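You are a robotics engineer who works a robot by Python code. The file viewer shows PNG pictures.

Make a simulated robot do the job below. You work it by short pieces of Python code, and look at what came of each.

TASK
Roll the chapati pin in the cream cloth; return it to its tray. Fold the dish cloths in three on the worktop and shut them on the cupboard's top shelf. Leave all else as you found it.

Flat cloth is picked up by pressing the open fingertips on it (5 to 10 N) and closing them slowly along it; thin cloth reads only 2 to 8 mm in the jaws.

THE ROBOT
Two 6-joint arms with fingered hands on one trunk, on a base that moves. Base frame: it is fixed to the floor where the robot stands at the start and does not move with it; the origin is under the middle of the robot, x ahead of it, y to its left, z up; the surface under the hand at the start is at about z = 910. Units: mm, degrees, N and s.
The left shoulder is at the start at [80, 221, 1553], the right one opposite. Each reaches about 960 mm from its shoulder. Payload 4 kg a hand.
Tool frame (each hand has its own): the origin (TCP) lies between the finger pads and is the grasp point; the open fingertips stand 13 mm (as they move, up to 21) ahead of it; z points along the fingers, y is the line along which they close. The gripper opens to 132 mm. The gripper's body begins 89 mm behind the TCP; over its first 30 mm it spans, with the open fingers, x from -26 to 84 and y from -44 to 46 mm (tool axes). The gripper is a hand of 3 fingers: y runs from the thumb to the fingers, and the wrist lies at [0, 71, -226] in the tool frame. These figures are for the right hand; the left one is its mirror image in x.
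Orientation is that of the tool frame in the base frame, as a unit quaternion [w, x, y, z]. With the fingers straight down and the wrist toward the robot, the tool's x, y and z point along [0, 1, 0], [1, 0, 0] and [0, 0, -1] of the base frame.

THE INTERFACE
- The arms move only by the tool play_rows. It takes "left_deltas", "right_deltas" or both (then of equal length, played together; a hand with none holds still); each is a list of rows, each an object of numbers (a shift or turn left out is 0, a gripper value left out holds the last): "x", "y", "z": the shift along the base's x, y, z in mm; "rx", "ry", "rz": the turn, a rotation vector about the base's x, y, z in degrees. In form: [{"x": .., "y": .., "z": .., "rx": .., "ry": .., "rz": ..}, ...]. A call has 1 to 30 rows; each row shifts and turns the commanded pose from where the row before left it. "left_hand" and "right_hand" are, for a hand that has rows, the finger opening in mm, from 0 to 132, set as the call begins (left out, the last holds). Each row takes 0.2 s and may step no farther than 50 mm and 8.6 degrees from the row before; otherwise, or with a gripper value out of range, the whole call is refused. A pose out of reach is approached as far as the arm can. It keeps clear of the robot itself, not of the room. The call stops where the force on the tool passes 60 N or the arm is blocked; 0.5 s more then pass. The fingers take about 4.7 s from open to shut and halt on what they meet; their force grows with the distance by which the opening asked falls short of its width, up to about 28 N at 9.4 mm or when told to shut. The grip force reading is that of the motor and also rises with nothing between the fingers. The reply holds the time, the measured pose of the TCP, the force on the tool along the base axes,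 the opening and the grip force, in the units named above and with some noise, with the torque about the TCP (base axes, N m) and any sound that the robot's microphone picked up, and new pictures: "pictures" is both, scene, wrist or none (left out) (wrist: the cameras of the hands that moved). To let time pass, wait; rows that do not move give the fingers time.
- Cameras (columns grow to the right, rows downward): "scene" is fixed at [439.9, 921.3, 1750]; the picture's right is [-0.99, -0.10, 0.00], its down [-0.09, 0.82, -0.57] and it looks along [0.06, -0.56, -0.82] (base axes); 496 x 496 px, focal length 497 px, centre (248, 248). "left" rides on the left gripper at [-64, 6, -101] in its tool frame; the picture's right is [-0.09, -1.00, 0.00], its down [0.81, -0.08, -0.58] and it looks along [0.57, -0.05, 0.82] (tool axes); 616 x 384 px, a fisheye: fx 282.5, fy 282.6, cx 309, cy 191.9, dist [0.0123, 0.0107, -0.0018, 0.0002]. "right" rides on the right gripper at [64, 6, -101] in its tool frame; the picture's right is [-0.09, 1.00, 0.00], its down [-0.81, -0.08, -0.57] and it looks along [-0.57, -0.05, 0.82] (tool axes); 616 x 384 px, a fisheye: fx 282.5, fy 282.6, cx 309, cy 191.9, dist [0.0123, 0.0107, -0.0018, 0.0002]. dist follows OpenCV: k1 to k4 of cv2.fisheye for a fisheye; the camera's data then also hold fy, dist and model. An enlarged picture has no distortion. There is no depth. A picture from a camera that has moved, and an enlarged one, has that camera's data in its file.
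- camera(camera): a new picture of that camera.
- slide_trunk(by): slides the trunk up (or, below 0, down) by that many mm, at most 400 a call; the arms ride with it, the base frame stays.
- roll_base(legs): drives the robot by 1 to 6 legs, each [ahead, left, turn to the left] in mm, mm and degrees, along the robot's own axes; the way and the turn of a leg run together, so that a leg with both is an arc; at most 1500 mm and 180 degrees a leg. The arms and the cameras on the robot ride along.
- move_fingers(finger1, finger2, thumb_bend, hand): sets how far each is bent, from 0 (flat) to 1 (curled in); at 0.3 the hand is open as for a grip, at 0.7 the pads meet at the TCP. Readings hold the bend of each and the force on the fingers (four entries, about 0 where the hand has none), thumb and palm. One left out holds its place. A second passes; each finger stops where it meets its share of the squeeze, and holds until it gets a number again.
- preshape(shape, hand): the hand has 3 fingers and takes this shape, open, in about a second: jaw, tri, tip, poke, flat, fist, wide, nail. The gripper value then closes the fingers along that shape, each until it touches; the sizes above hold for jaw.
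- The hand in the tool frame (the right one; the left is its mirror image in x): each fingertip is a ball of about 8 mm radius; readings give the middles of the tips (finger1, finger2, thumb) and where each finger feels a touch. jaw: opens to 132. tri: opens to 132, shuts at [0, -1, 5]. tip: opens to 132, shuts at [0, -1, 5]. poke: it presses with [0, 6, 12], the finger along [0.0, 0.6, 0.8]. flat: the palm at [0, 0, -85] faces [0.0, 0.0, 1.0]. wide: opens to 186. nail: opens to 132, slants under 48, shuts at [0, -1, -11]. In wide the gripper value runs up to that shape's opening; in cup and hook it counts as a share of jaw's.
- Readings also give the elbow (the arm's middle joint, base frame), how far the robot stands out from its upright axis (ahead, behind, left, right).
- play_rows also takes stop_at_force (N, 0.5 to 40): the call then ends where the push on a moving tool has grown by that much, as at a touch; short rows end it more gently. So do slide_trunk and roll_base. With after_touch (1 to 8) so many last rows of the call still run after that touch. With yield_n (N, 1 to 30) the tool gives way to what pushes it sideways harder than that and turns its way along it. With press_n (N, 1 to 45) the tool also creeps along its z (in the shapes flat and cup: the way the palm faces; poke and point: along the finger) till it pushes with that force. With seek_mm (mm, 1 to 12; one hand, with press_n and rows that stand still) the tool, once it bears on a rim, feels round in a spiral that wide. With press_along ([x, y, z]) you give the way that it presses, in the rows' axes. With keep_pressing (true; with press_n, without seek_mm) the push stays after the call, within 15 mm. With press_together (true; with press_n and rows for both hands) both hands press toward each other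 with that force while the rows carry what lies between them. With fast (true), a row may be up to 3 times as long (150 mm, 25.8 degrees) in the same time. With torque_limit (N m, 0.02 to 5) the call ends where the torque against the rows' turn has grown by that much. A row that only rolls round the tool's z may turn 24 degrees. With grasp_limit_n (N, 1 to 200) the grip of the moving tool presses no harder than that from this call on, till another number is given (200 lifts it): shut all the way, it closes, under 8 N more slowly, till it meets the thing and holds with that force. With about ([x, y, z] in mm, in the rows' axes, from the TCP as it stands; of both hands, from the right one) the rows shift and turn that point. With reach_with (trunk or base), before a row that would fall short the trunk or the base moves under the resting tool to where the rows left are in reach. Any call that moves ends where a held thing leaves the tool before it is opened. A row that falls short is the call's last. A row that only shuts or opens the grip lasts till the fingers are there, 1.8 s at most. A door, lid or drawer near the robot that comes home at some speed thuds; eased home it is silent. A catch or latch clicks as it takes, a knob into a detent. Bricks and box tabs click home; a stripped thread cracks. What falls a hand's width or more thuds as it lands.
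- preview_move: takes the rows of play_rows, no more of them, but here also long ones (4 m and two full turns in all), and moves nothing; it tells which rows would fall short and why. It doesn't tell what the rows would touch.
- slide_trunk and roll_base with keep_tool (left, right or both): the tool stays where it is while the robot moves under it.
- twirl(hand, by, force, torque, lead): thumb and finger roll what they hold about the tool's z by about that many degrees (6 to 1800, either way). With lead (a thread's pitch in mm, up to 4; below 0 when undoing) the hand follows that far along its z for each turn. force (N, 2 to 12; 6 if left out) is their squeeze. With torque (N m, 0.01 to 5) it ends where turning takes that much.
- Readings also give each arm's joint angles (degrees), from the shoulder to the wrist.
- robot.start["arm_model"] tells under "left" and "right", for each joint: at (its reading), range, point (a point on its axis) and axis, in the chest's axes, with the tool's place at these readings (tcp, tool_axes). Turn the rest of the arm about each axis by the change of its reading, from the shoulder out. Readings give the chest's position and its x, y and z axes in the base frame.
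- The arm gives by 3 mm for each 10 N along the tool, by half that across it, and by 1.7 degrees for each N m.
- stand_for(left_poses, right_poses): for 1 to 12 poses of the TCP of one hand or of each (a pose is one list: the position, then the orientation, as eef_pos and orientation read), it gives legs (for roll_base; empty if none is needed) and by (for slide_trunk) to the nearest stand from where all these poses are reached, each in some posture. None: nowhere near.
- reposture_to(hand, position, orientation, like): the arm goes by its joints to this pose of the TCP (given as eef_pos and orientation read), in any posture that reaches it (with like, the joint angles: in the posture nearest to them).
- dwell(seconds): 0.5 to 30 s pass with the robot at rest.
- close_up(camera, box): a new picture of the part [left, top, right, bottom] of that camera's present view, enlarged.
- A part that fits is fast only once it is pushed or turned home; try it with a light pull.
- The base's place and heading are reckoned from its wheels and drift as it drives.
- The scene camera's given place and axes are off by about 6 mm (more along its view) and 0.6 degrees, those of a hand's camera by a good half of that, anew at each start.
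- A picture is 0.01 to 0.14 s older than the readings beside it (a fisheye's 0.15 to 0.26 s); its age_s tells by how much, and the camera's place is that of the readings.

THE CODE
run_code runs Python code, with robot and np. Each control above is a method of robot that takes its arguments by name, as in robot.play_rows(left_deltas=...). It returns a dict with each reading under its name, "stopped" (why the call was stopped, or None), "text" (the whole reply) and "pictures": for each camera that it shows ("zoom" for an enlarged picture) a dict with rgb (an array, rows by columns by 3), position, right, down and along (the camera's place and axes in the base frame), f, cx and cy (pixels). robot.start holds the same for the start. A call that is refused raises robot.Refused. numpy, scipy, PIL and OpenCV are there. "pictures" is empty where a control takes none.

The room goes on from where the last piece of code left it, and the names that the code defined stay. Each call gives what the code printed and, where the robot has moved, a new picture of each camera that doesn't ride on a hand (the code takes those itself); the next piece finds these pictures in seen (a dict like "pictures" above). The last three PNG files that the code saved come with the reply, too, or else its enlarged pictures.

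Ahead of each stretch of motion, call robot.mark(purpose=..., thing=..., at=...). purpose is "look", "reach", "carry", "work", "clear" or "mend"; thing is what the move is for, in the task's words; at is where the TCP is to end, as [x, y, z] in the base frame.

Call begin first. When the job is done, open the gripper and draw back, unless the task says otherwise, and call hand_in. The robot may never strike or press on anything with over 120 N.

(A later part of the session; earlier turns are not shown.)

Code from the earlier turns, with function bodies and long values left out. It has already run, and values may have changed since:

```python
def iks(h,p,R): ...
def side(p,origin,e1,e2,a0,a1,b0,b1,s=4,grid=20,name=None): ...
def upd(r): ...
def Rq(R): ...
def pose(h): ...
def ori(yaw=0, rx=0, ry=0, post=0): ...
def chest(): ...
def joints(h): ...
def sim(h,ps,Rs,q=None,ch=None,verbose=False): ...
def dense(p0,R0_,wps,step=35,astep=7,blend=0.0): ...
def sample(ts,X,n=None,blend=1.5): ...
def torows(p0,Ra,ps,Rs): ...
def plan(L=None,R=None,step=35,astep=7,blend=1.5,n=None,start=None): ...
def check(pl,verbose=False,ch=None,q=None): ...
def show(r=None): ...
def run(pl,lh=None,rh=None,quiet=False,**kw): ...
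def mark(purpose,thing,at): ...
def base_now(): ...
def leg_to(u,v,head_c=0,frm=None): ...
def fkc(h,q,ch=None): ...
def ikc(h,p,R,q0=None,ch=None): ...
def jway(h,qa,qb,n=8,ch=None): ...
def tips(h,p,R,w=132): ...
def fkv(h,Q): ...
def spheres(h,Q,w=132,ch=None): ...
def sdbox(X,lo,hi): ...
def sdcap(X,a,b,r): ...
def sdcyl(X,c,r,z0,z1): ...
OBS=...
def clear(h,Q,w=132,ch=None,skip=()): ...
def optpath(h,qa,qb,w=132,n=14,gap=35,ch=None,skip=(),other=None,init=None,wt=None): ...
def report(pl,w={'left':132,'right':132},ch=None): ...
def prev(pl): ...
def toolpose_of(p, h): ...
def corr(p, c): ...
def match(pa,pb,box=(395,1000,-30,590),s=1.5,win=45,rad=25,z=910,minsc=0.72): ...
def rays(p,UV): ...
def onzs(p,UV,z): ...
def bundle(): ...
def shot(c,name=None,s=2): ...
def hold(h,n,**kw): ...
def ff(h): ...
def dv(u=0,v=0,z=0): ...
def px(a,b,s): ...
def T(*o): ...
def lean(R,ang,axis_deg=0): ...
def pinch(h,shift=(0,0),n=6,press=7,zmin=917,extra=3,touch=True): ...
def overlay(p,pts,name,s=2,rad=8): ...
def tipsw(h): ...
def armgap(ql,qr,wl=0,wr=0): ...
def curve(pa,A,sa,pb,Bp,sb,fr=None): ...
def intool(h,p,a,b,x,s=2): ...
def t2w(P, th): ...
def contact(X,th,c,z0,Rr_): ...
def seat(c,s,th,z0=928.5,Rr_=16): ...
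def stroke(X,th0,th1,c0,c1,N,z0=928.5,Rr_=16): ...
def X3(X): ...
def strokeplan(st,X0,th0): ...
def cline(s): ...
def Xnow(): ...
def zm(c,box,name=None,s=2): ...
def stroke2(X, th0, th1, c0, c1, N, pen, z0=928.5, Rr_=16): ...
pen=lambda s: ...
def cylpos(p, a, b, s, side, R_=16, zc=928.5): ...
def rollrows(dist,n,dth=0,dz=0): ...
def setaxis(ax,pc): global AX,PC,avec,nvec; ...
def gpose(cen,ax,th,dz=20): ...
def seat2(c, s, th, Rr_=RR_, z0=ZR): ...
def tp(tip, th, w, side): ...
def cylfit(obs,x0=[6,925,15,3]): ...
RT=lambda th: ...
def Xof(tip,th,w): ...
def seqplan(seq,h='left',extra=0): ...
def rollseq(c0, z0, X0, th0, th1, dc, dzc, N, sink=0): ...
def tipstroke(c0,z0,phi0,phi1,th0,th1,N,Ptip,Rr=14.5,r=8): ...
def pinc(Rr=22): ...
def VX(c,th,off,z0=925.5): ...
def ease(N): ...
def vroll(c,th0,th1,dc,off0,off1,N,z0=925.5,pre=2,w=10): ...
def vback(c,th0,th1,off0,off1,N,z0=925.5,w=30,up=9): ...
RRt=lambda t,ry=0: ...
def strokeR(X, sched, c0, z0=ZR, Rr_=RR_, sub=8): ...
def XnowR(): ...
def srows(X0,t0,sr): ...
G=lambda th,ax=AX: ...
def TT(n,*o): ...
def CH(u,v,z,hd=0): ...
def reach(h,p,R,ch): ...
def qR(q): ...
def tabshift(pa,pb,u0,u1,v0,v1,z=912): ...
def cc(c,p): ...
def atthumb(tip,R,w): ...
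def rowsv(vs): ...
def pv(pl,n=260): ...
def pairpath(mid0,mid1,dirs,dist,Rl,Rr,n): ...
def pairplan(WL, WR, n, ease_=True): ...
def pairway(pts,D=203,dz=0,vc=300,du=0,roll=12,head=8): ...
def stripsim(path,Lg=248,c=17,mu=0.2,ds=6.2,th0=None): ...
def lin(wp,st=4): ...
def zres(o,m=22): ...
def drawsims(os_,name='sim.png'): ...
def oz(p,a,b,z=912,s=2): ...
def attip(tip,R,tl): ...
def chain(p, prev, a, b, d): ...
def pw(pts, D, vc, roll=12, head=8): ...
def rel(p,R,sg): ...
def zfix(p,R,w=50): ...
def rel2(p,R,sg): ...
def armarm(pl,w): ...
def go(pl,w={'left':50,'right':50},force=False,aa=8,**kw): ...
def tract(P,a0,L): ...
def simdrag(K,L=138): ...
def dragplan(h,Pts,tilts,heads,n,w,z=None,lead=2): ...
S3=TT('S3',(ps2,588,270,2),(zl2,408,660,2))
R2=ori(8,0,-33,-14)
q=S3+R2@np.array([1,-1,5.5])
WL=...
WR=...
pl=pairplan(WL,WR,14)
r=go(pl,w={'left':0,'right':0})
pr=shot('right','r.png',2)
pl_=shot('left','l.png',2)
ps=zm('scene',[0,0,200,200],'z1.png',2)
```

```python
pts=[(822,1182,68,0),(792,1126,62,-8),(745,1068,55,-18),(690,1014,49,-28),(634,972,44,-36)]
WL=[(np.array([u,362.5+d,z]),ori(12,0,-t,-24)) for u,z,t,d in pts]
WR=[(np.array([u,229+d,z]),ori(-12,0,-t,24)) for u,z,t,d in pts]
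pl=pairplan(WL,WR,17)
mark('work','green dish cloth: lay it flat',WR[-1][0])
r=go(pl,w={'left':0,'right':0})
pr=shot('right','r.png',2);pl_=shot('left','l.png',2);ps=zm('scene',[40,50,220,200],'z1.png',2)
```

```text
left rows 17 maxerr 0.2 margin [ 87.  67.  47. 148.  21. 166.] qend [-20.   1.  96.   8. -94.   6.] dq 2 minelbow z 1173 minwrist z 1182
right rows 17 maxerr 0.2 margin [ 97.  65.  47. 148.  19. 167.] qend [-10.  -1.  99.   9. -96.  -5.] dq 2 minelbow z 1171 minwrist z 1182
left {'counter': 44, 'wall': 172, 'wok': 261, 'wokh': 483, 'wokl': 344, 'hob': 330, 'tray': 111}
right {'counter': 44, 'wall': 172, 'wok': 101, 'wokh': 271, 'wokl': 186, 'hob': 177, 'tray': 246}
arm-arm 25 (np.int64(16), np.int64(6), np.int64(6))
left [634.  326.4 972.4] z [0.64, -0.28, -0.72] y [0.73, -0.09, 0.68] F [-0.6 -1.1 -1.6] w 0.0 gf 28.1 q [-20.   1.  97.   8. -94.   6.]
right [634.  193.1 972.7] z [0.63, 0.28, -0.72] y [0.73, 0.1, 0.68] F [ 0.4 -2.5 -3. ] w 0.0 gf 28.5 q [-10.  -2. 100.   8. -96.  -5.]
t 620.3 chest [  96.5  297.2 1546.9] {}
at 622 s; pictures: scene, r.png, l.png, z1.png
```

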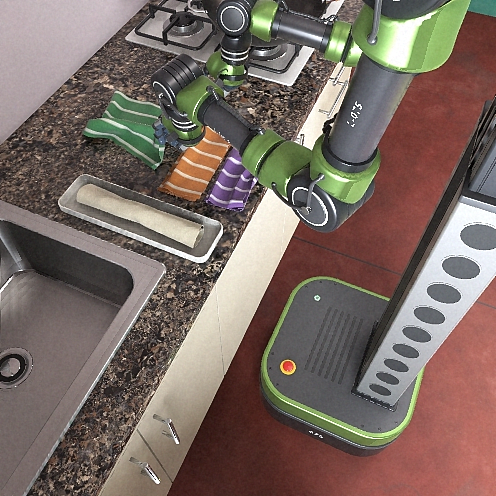

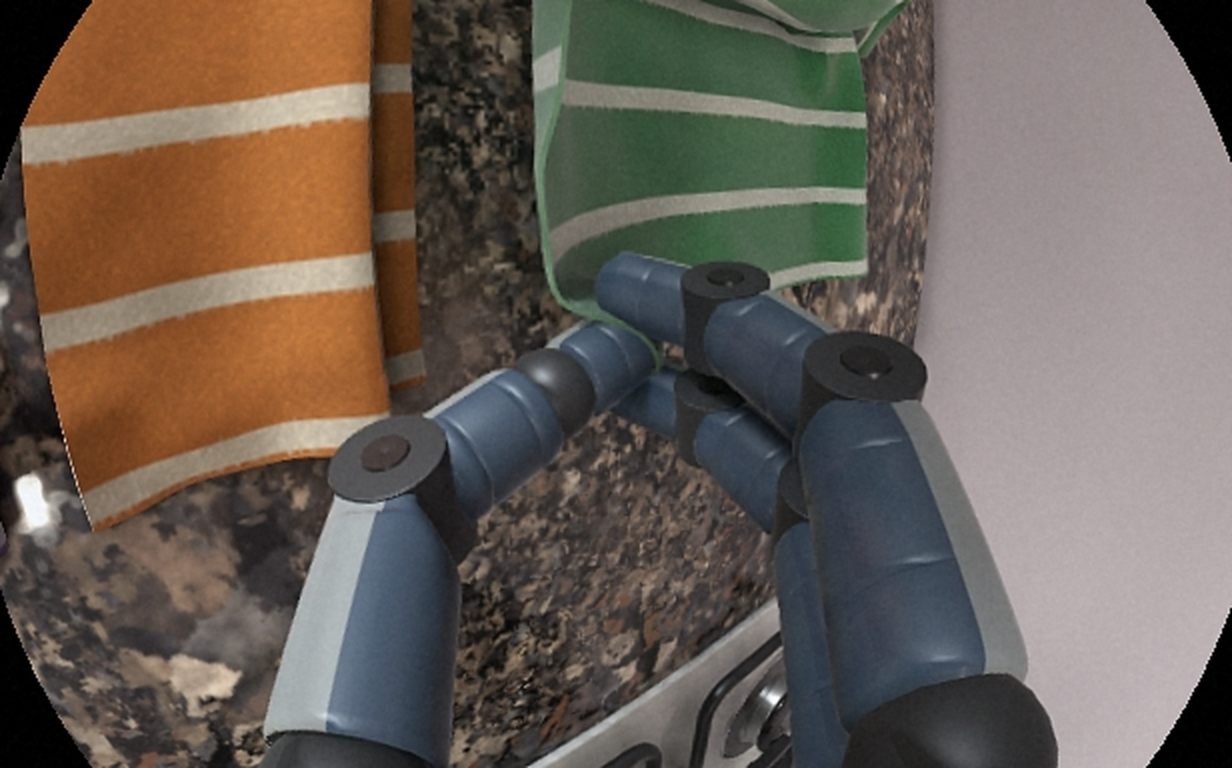

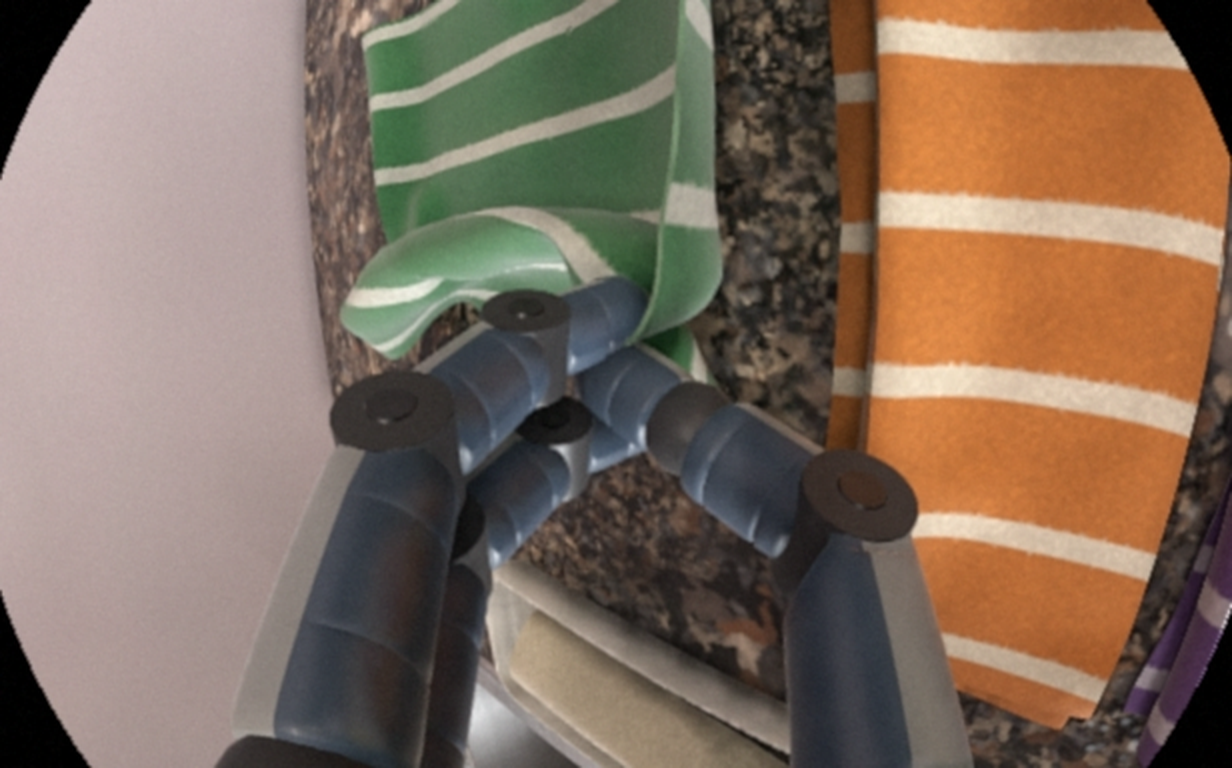

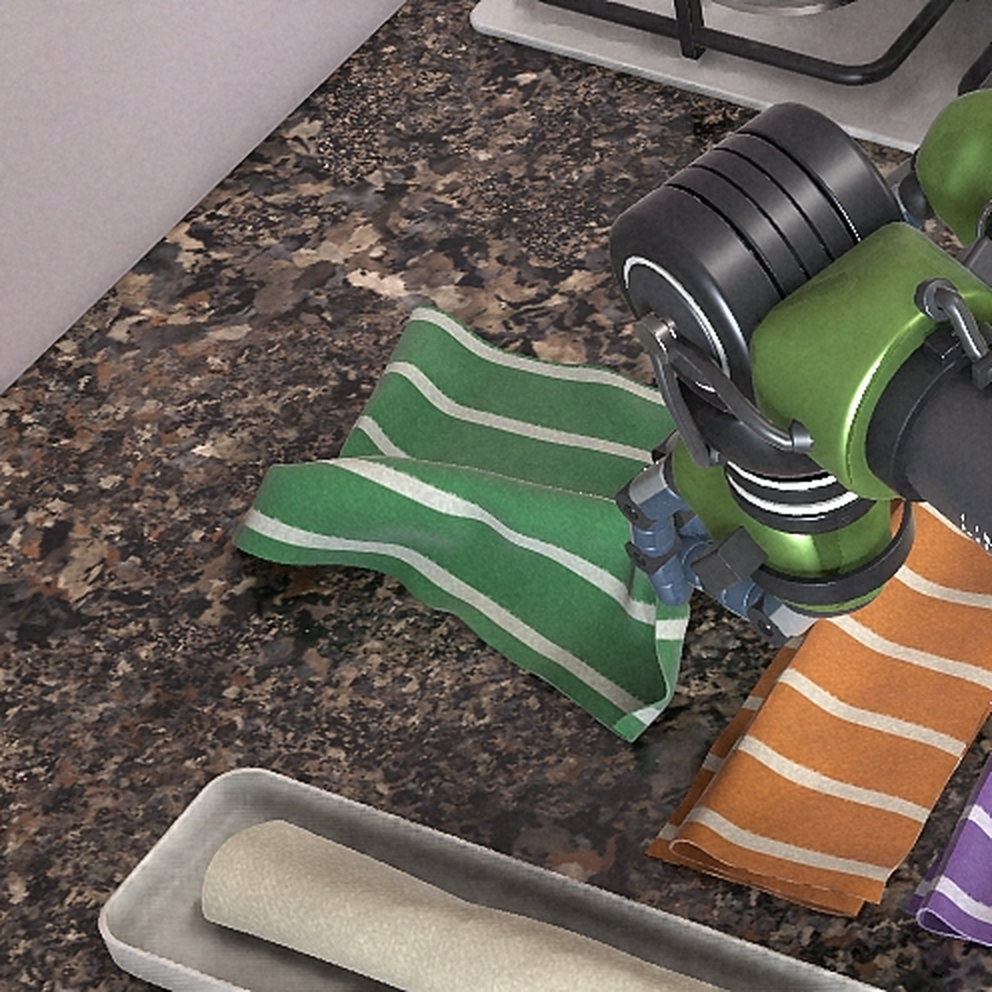

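```python
ps2=zm('scene',[138,140,178,192],'z1.png',2);zl2=zm('left',[280,130,420,290],'z2.png',2)
print(tipsw('left'))
for z_ in(915,922,930,940,950): print(z_,'E',oz(ps,615,727,z_),'base',oz(ps,636,743,z_),'S1',oz(ps,638,713,z_),'mid',oz(ps,665,685,z_),'S2',oz(ps,657,628,z_))
```

```text
[[637.1 312.8 971.5]
 [635.5 336.7 965.9]
 [635.7 325.4 972.8]]
915 E [649. 373. 915.] base [636. 377. 915.] S1 [644. 362. 915.] mid [642. 344. 915.] S2 [662. 316. 915.]
922 E [644. 379. 922.] base [632. 383. 922.] S1 [640. 368. 922.] mid [637. 349. 922.] S2 [657. 322. 922.]
930 E [639. 385. 930.] base [627. 389. 930.] S1 [635. 374. 930.] mid [632. 356. 930.] S2 [652. 329. 930.]
940 E [633. 393. 940.] base [621. 397. 940.] S1 [628. 382. 940.] mid [626. 364. 940.] S2 [646. 337. 940.]
950 E [627. 400. 950.] base [615. 404. 950.] S1 [622. 390. 950.] mid [620. 372. 950.] S2 [639. 345. 950.]
at 622 s; pictures: z1.png, z2.png
```

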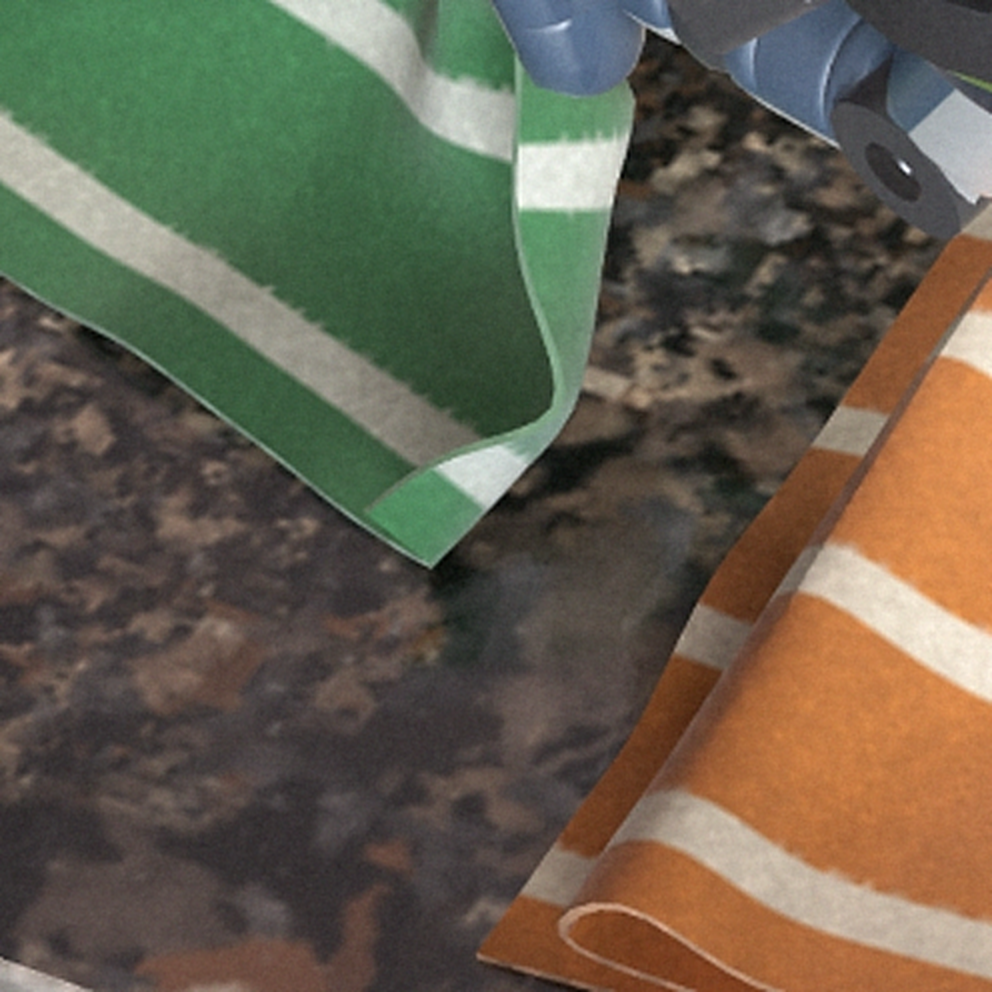

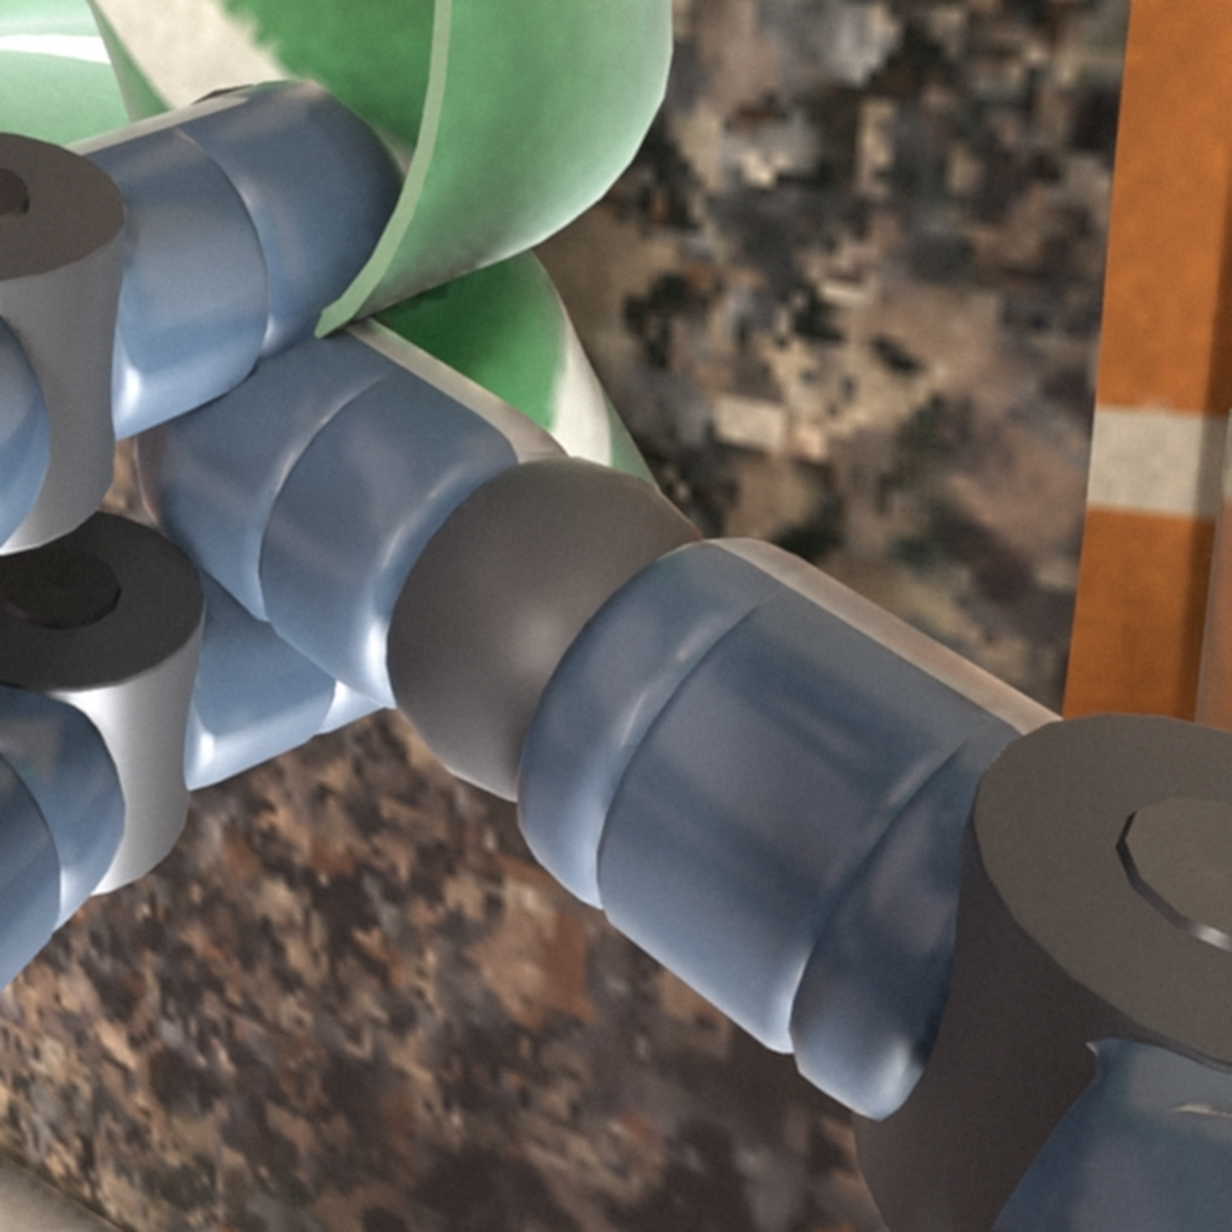

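```python
p,R=pose('left')
R1=ori(10,0,-38,-20);R2=ori(8,0,-32,-14)
mark('reach','green dish cloth, near left corner',(650,350,945))
pl=plan(L=[(p+[4,1,-3],R,3),(atthumb((632,331,948),R1,18),R1,6),(atthumb((636,342,932),R2,18),R2,6)],R=[(np.array([634,193,985.]),ori(-12,0,-44,20),4)])
r=go(pl,w={'left':18,'right':0},lh=18)
print(tipsw('left'))
ps2=zm('scene',[130,135,185,192],'z1.png',2);zl2=zm('left',[260,100,420,290],'z2.png',2)
```

```text
left rows 9 maxerr 0.2 margin [ 87.  68.  51. 156.  14. 159.] qend [ -20.   10.   84.    6. -101.   13.] dq 3 minelbow z 1174 minwrist z 1173
right rows 9 maxerr 0.0 margin [ 96.  65.  45. 156.  18. 168.] qend [-11.  -1. 102.   8. -97.   1.] dq 1 minelbow z 1171 minwrist z 1184
left {'counter': 13, 'wall': 340, 'wok': 254, 'wokh': 482, 'wokl': 335, 'hob': 321, 'tray': 102}
right {'counter': 45, 'wall': 362, 'wok': 102, 'wokh': 284, 'wokl': 219, 'hob': 177, 'tray': 246}
arm-arm 21 (np.int64(3), np.int64(6), np.int64(6))
left [649.  341.5 944.3] z [0.52, -0.13, -0.85] y [0.85, -0.07, 0.53] F [-0.6 -1.5 -0.9] w 17.3 gf 0.0 q [ -20.    9.   85.    6. -102.   13.]
right [633.6 192.9 984.1] z [0.65, 0.24, -0.72] y [0.73, 0.04, 0.68] F [ 0.6 -1.7 -3.5] w 0.0 gf 27.8 q [-10.  -2. 102.   8. -97.   1.]
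t 623.9 chest [  97.2  297.  1546.9] {}
[[664.6 327.3 949.2]
 [666.6 351.4 948.2]
 [636.5 342.4 931.7]]
at 624 s; pictures: scene, z1.png, z2.png
```

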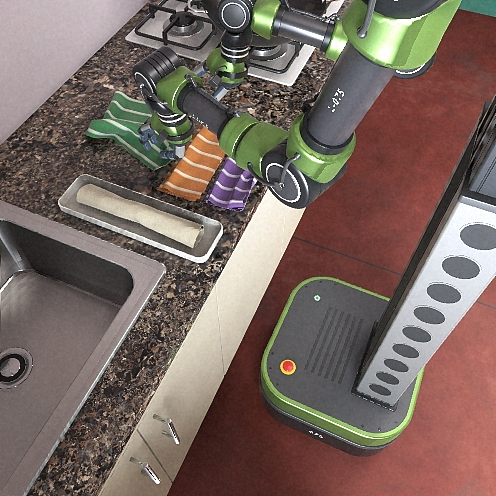

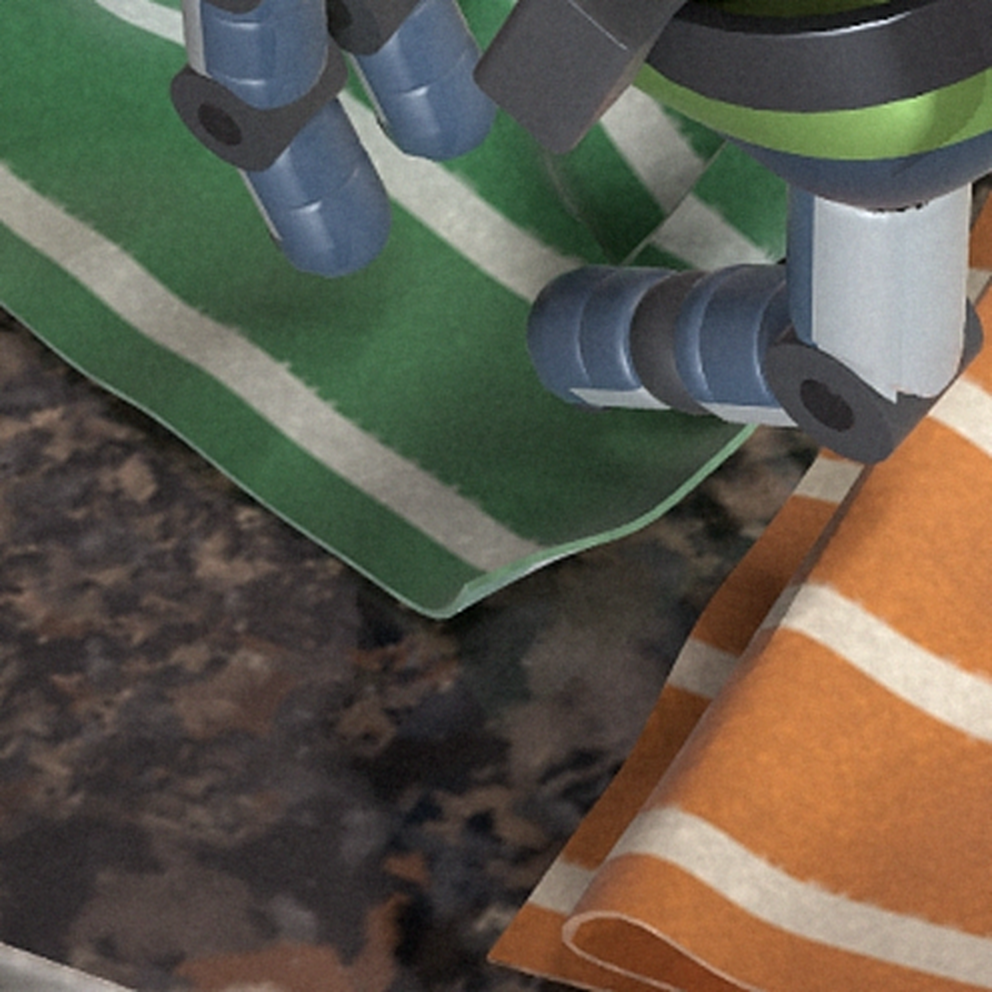

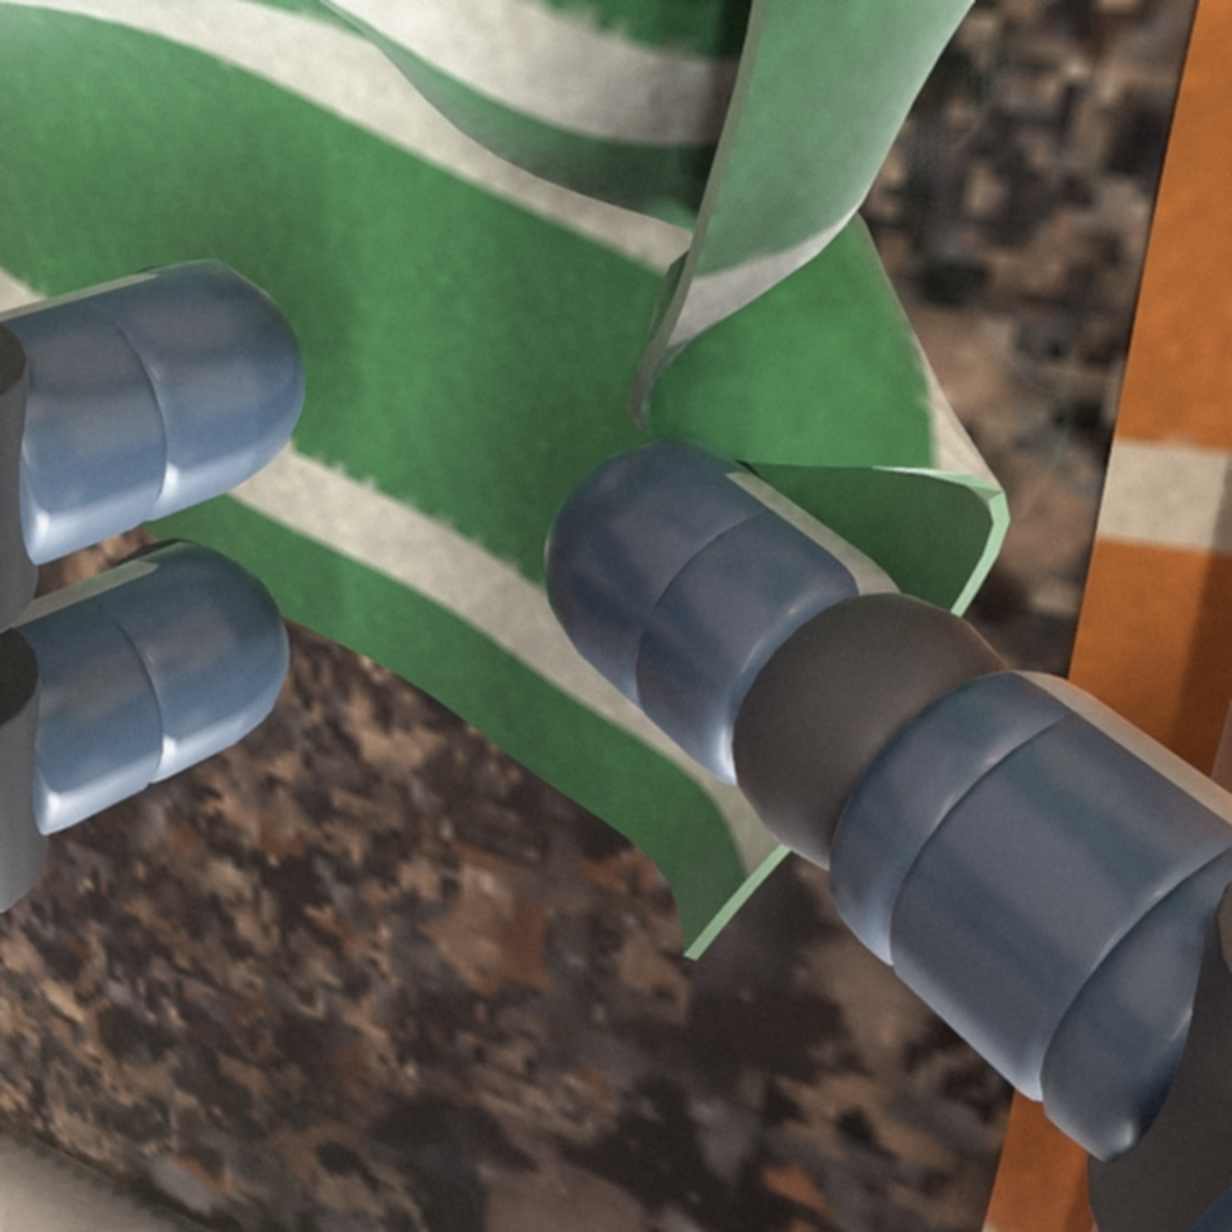

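```python
E=TT('E',(ps2,464,590,2),(zl2,692,957,2))
TT('S2',(ps2,760,262,2),(zl2,1000,497,2))
for z_ in(914,920,925): print(z_,'S1',oz(ps2,515,565,z_),'m',oz(ps2,640,522,z_),'m2',oz(ps2,750,432,z_),'base',oz(ps2,437,616,z_),'side',oz(ps2,250,490,z_),'orange',oz(ps2,730,572,z_))
RLp=ori(0,0,-4,-22);pLp=atthumb((616,367,920.8),RLp,24)
for dz in(0,20,40): print(dz,reach('left',pLp,RLp,CH(97,297,1547+dz)),reach('left',pLp+[0,0,14],RLp,CH(97,297,1547+dz)))
```

```text
E [630.8 382.3 924.7] [0. 0.]
S2 [612.7 328.2 941.1] [2.3 2.3]
914 S1 [634. 367. 914.] m [623. 354. 914.] m2 [617. 334. 914.] base [638. 380. 914.] side [672. 370. 914.] orange [607. 357. 914.]
920 S1 [630. 372. 920.] m [619. 359. 920.] m2 [614. 338. 920.] base [635. 384. 920.] side [668. 375. 920.] orange [604. 362. 920.]
925 S1 [627. 376. 925.] m [616. 363. 925.] m2 [611. 343. 925.] base [631. 388. 925.] side [665. 379. 925.] orange [601. 366. 925.]
0 [] []
20 [array([ -19.,   29.,   50.,   -2., -115.,   -3.])] []
40 [array([ -19.,   30.,   44.,   -2., -110.,   -3.])] [array([ -19.,   29.,   49.,   -2., -114.,   -3.])]
at 624 s; pictures: none, as the robot has not moved
```

```python
RLp=ori(0,0,-4.5,-25);pLp=atthumb((614.5,372,920.8),RLp,24);print(pLp)
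mark('mend','green dish cloth, near left corner',pLp)
r=upd(robot.slide_trunk(by=40,keep_tool='right'));show(r)
pl=plan(L=[(np.array([638,355,962.]),ori(3,0,-16,-21),12),(pLp+[0,0,15],ori(0,0,-6,-25),10)])
r=go(pl,w={'left':24,'right':0},lh=24)
print(tipsw('left'))
ps2=zm('scene',[130,135,185,192],'z1.png',2);zl2=zm('left',[230,90,400,270],'z2.png',2)
```

```text
[633.2 363.3 926.3]
left [648.7 341.5 984.5] z [0.52, -0.13, -0.85] y [0.85, -0.07, 0.53] F [-0.7 -1.6 -1.6] w 17.3 gf 0.1 q [ -20.    9.   85.    6. -102.   13.]
right [633.6 192.9 983.7] z [0.65, 0.24, -0.72] y [0.73, 0.04, 0.68] F [ 0.2 -2.  -3.5] w 0.0 gf 28.5 q [-10.  -2.  96.   8. -90.  -0.]
t 625.5 chest [  97.2  297.  1587. ] {}
left rows 7 maxerr 0.0 margin [ 88.  77.  52. 158.   1. 160.] qend [ -19.   26.   54.   -4. -114.   -7.] dq 6 minelbow z 1226 minwrist z 1173
left {'counter': 16, 'wall': 270, 'wok': 258, 'wokh': 490, 'wokl': 322, 'hob': 333, 'tray': 81}
arm-arm 30 (np.int64(0), np.int64(6), np.int64(6))
left [633.5 363.4 941.2] z [0.09, -0.05, -0.99] y [0.9, -0.42, 0.1] F [-0.2 -0.2 -0.2] w 23.0 gf 0.0 q [ -19.   26.   55.   -4. -115.   -6.]
right [633.6 192.9 984.1] z [0.65, 0.24, -0.72] y [0.73, 0.04, 0.68] F [ 0.6 -1.9 -3.1] w 0.0 gf 27.7 q [-10.  -2.  96.   8. -90.  -0.]
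t 627.9 chest [  97.9  296.8 1587. ] {}
[[646.8 344.  938.2]
 [656.2 365.7 938.2]
 [615.4 371.9 934.9]]
at 628 s; pictures: scene, z1.png, z2.png
```

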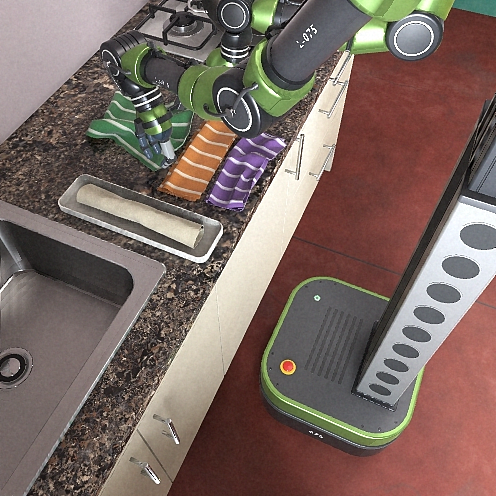

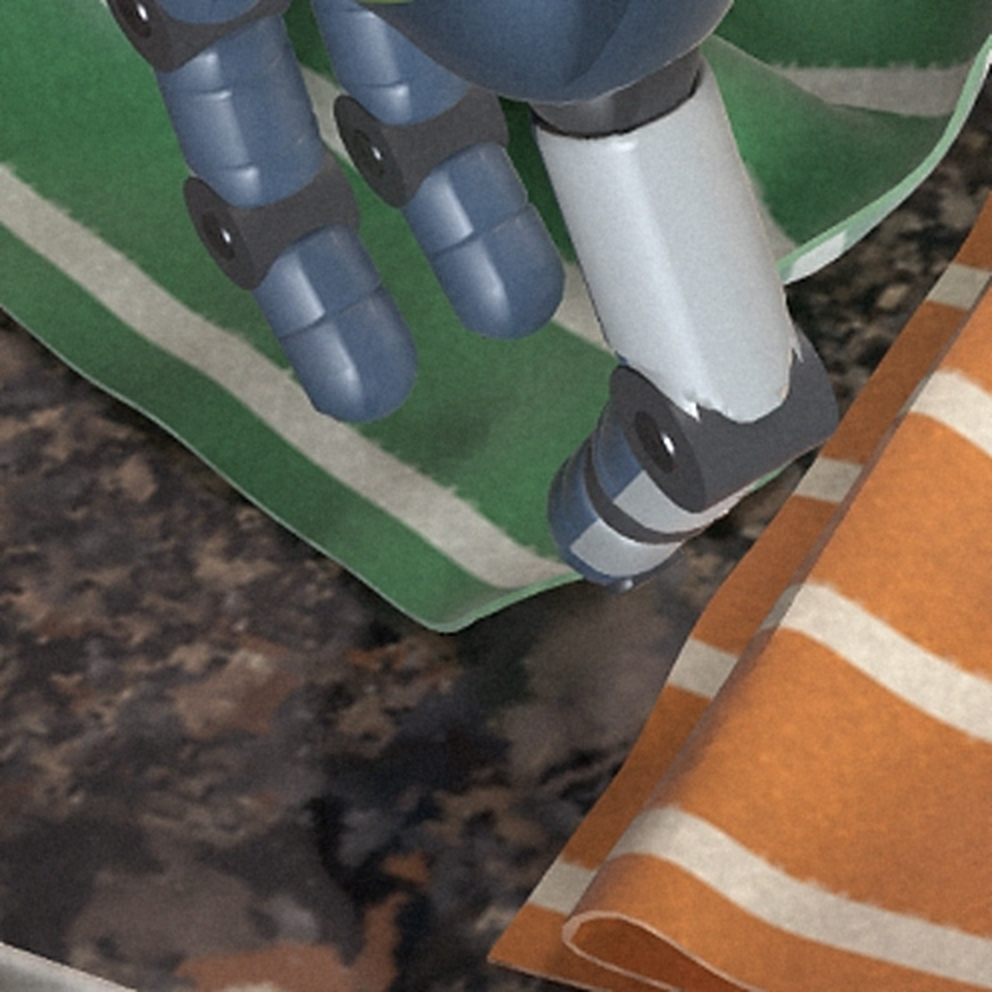

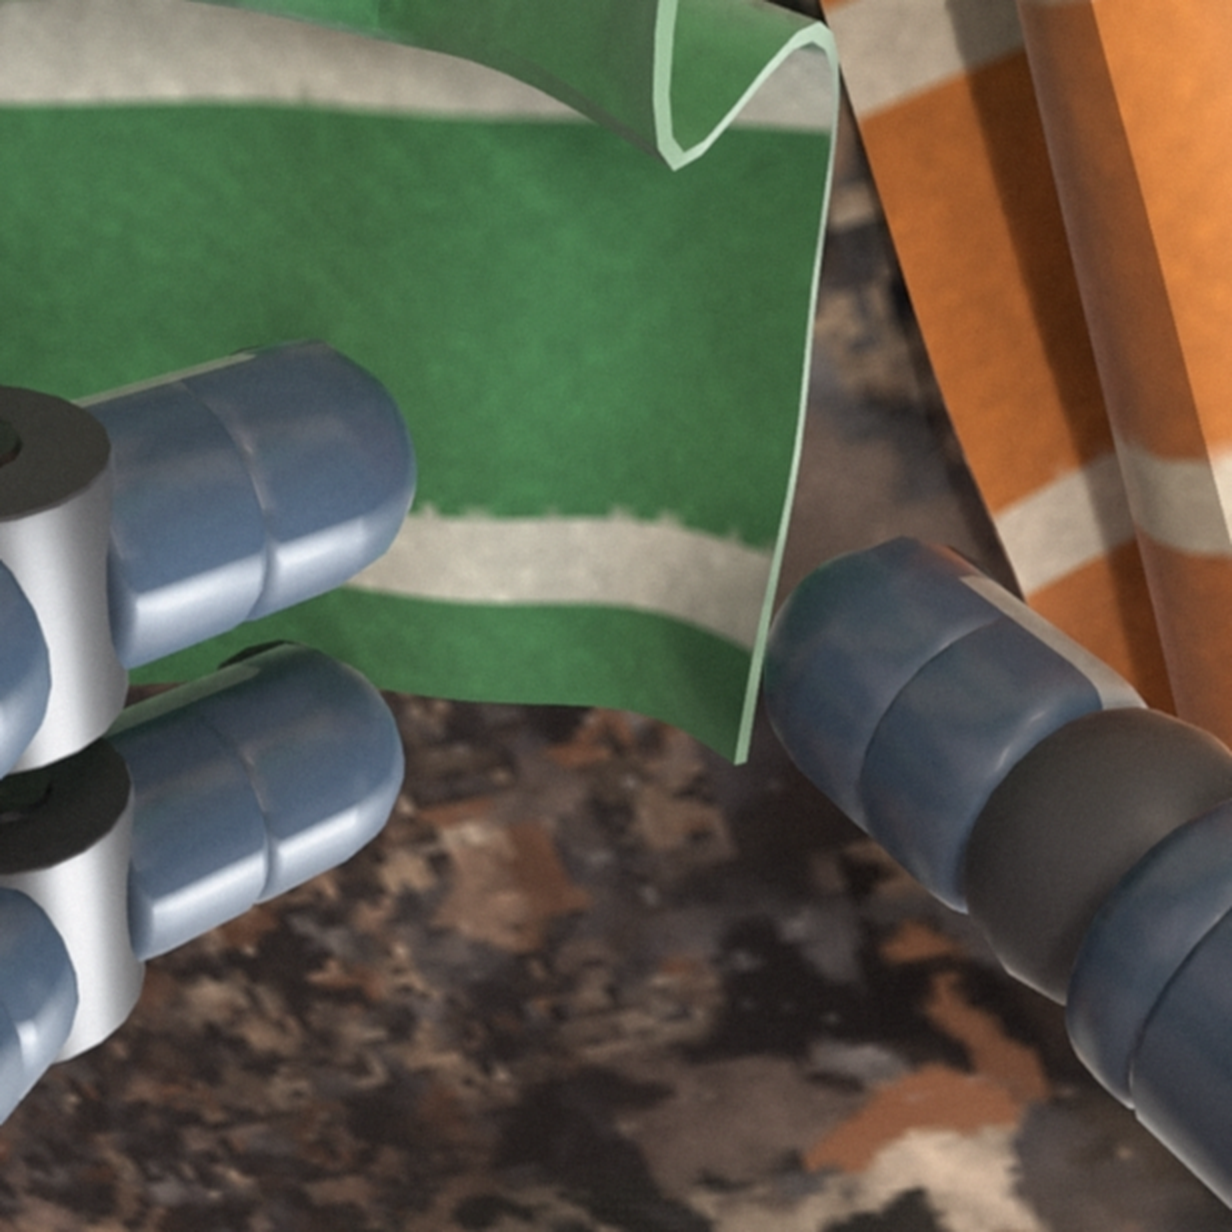

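```python
print(pose('left'),pose('right'))
print(pLp,RLp)
```

```text
(array([633.5, 363.4, 941.2]), array([[ 0.4,  0.9,  0.1],
       [ 0.9, -0.4, -0. ],
       [-0. ,  0.1, -1. ]])) (array([633.6, 192.9, 984.1]), array([[-0.2,  0.7,  0.7],
       [ 1. ,  0. ,  0.2],
       [ 0.1,  0.7, -0.7]]))
[633.2 363.3 926.3] [[ 0.4  0.9  0.1]
 [ 0.9 -0.4 -0. ]
 [ 0.   0.1 -1. ]]
at 628 s; pictures: none, as the robot has not moved
```

```python
print(OBS)
pS=shot('scene','s.png',2);pL=shot('left','l.png',2);pR=shot('right','r.png',2)
```

```text
{'counter': <function <lambda> at 0x7ffb061b9300>, 'wall': <function <lambda> at 0x7ffb061b93a0>, 'wok': <function <lambda> at 0x7ffb061b9440>, 'wokh': <function <lambda> at 0x7ffb061b94e0>, 'wokl': <function <lambda> at 0x7ffb061b9580>, 'hob': <function <lambda> at 0x7ffb061b9620>, 'tray': <function <lambda> at 0x7ffb061b96c0>}
at 628 s; pictures: s.png, l.png, r.png
```

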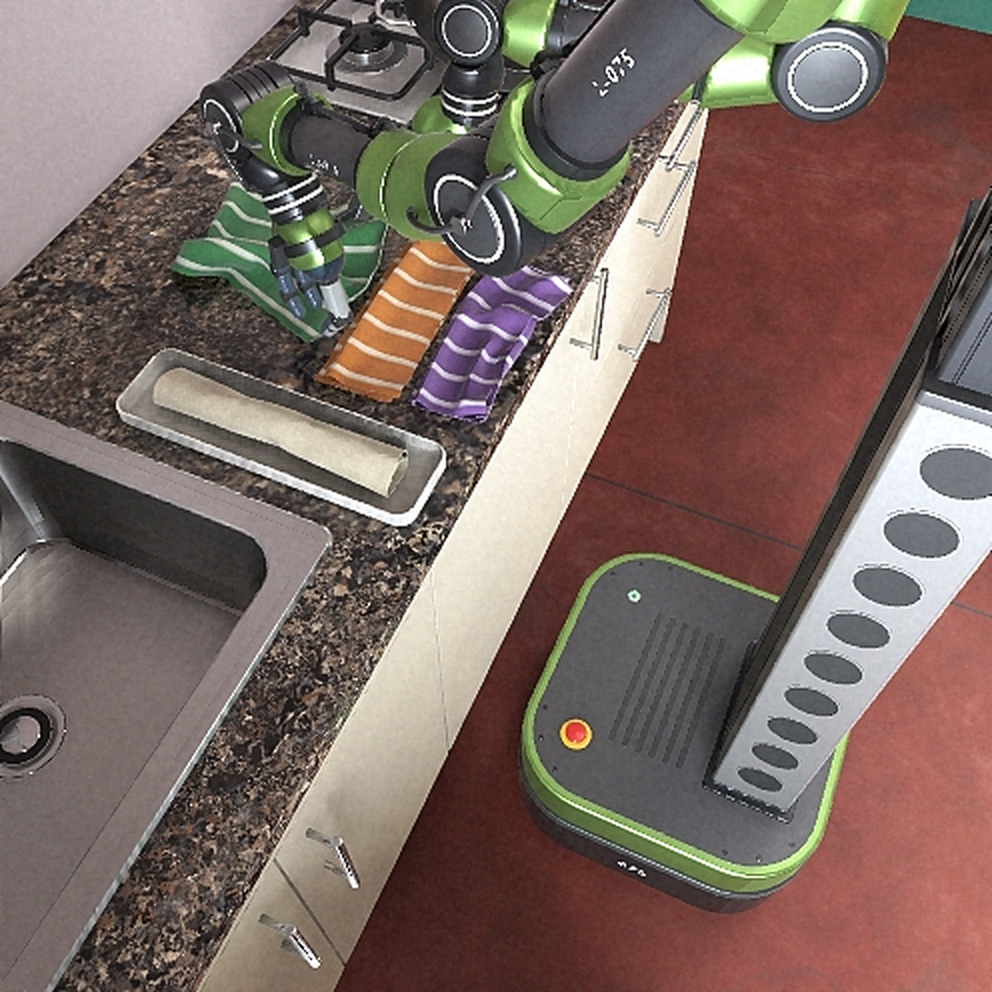

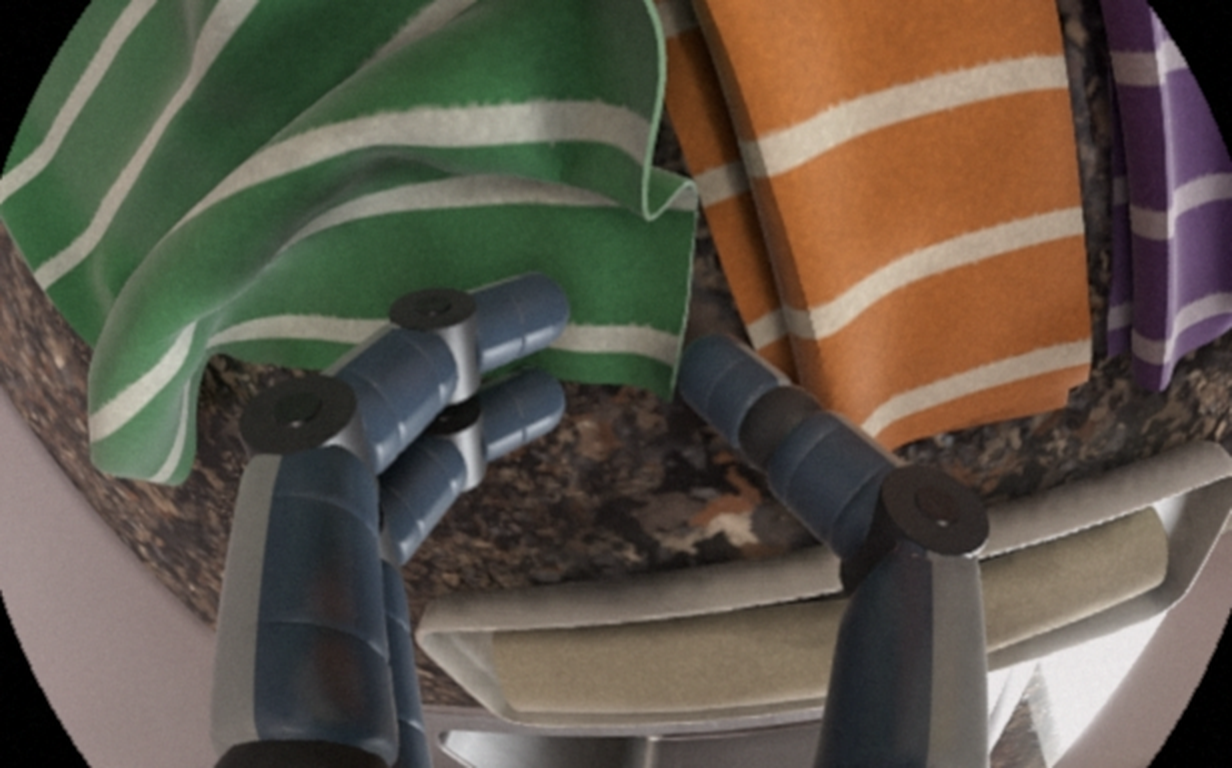

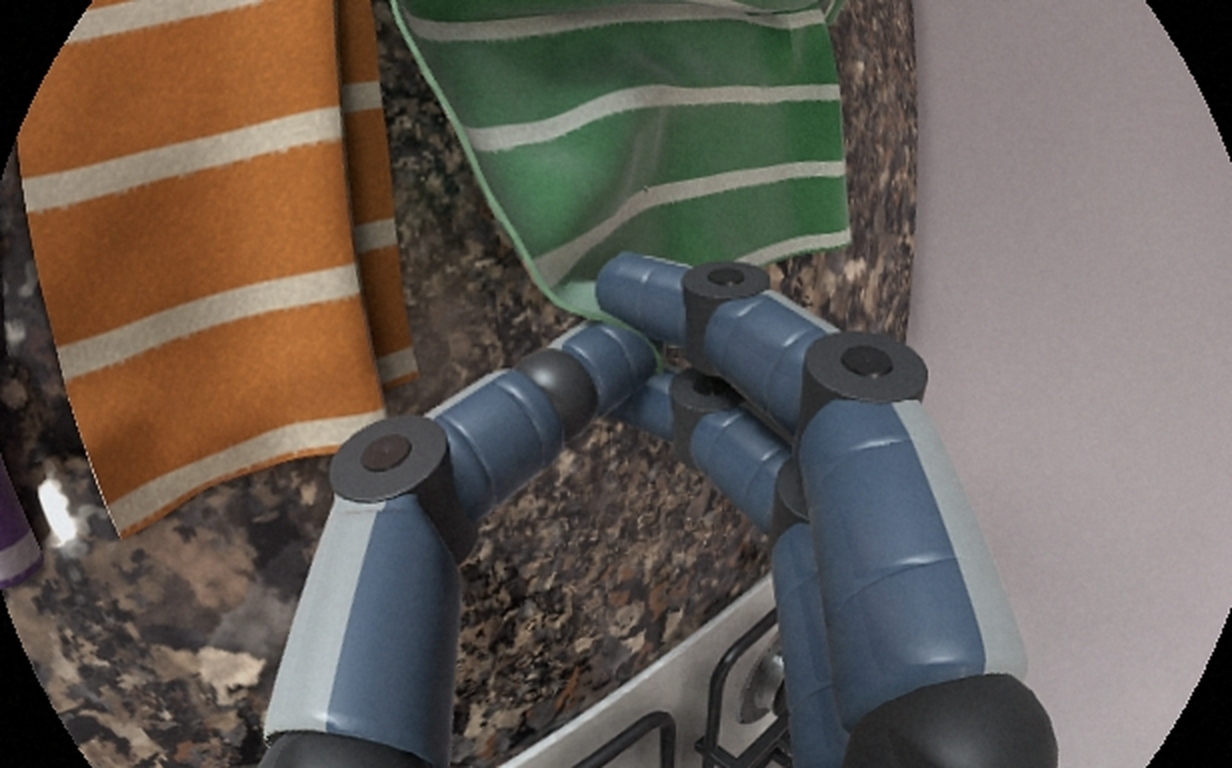

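```python
pt=pLp+np.array([-1.9,0.8,0])
mark('reach','green dish cloth',pt)
pl=plan(L=[(pt,RLp,4)],astep=3,blend=1)
r=go(pl,w={'left':23,'right':0},stop_at_force=4)
show(r);ff('left');print(tipsw('left'))
pL=shot('left','l.png',2);z=zm('left',[270,110,410,230],'z.png',2)
```

```text
left rows 5 maxerr 0.1 margin [ 88.  93.  46. 160.   1. 165.] qend [ -19.   28.   48.   -4. -111.   -6.] dq 2 minelbow z 1269 minwrist z 1157
left {'counter': 1, 'wall': 266, 'wok': 272, 'wokh': 506, 'wokl': 315, 'hob': 335, 'tray': 76}
arm-arm 52 (np.int64(0), np.int64(6), np.int64(6))
left [631.6 363.2 926.2] z [0.06, -0.03, -1.0] y [0.91, -0.42, 0.07] F [0.  0.3 1.4] w 23.0 gf 0.0 q [ -19.   28.   48.   -4. -112.   -6.]
right [633.6 192.9 984.1] z [0.65, 0.24, -0.72] y [0.73, 0.04, 0.68] F [ 0.7 -1.7 -3.2] w 0.0 gf 27.6 q [-10.  -2.  96.   8. -90.  -0.]
t 629.3 chest [  97.7  296.8 1587. ] {}
left [631.6 363.2 926.2] z [0.06, -0.03, -1.0] y [0.91, -0.42, 0.07] F [0.  0.3 1.4] w 23.0 gf 0.0 q [ -19.   28.   48.   -4. -112.   -6.]
right [633.6 192.9 984.1] z [0.65, 0.24, -0.72] y [0.73, 0.04, 0.68] F [ 0.7 -1.7 -3.2] w 0.0 gf 27.6 q [-10.  -2.  96.   8. -90.  -0.]
t 629.3 chest [  97.7  296.8 1587. ] {}
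left ff [0.0, 0.0, 0.0, 0.1, 0.7, 0.1] tips [[-11.9, 19.9, 5.1], [11.7, 19.2, 5.0], [0.0, -20.5, 4.2]] bend [0.63, 0.63, 0.63]
[[644.9 344.  922.5]
 [654.2 365.7 922.6]
 [613.3 371.7 920.5]]
at 629 s; pictures: scene, l.png, z.png
```

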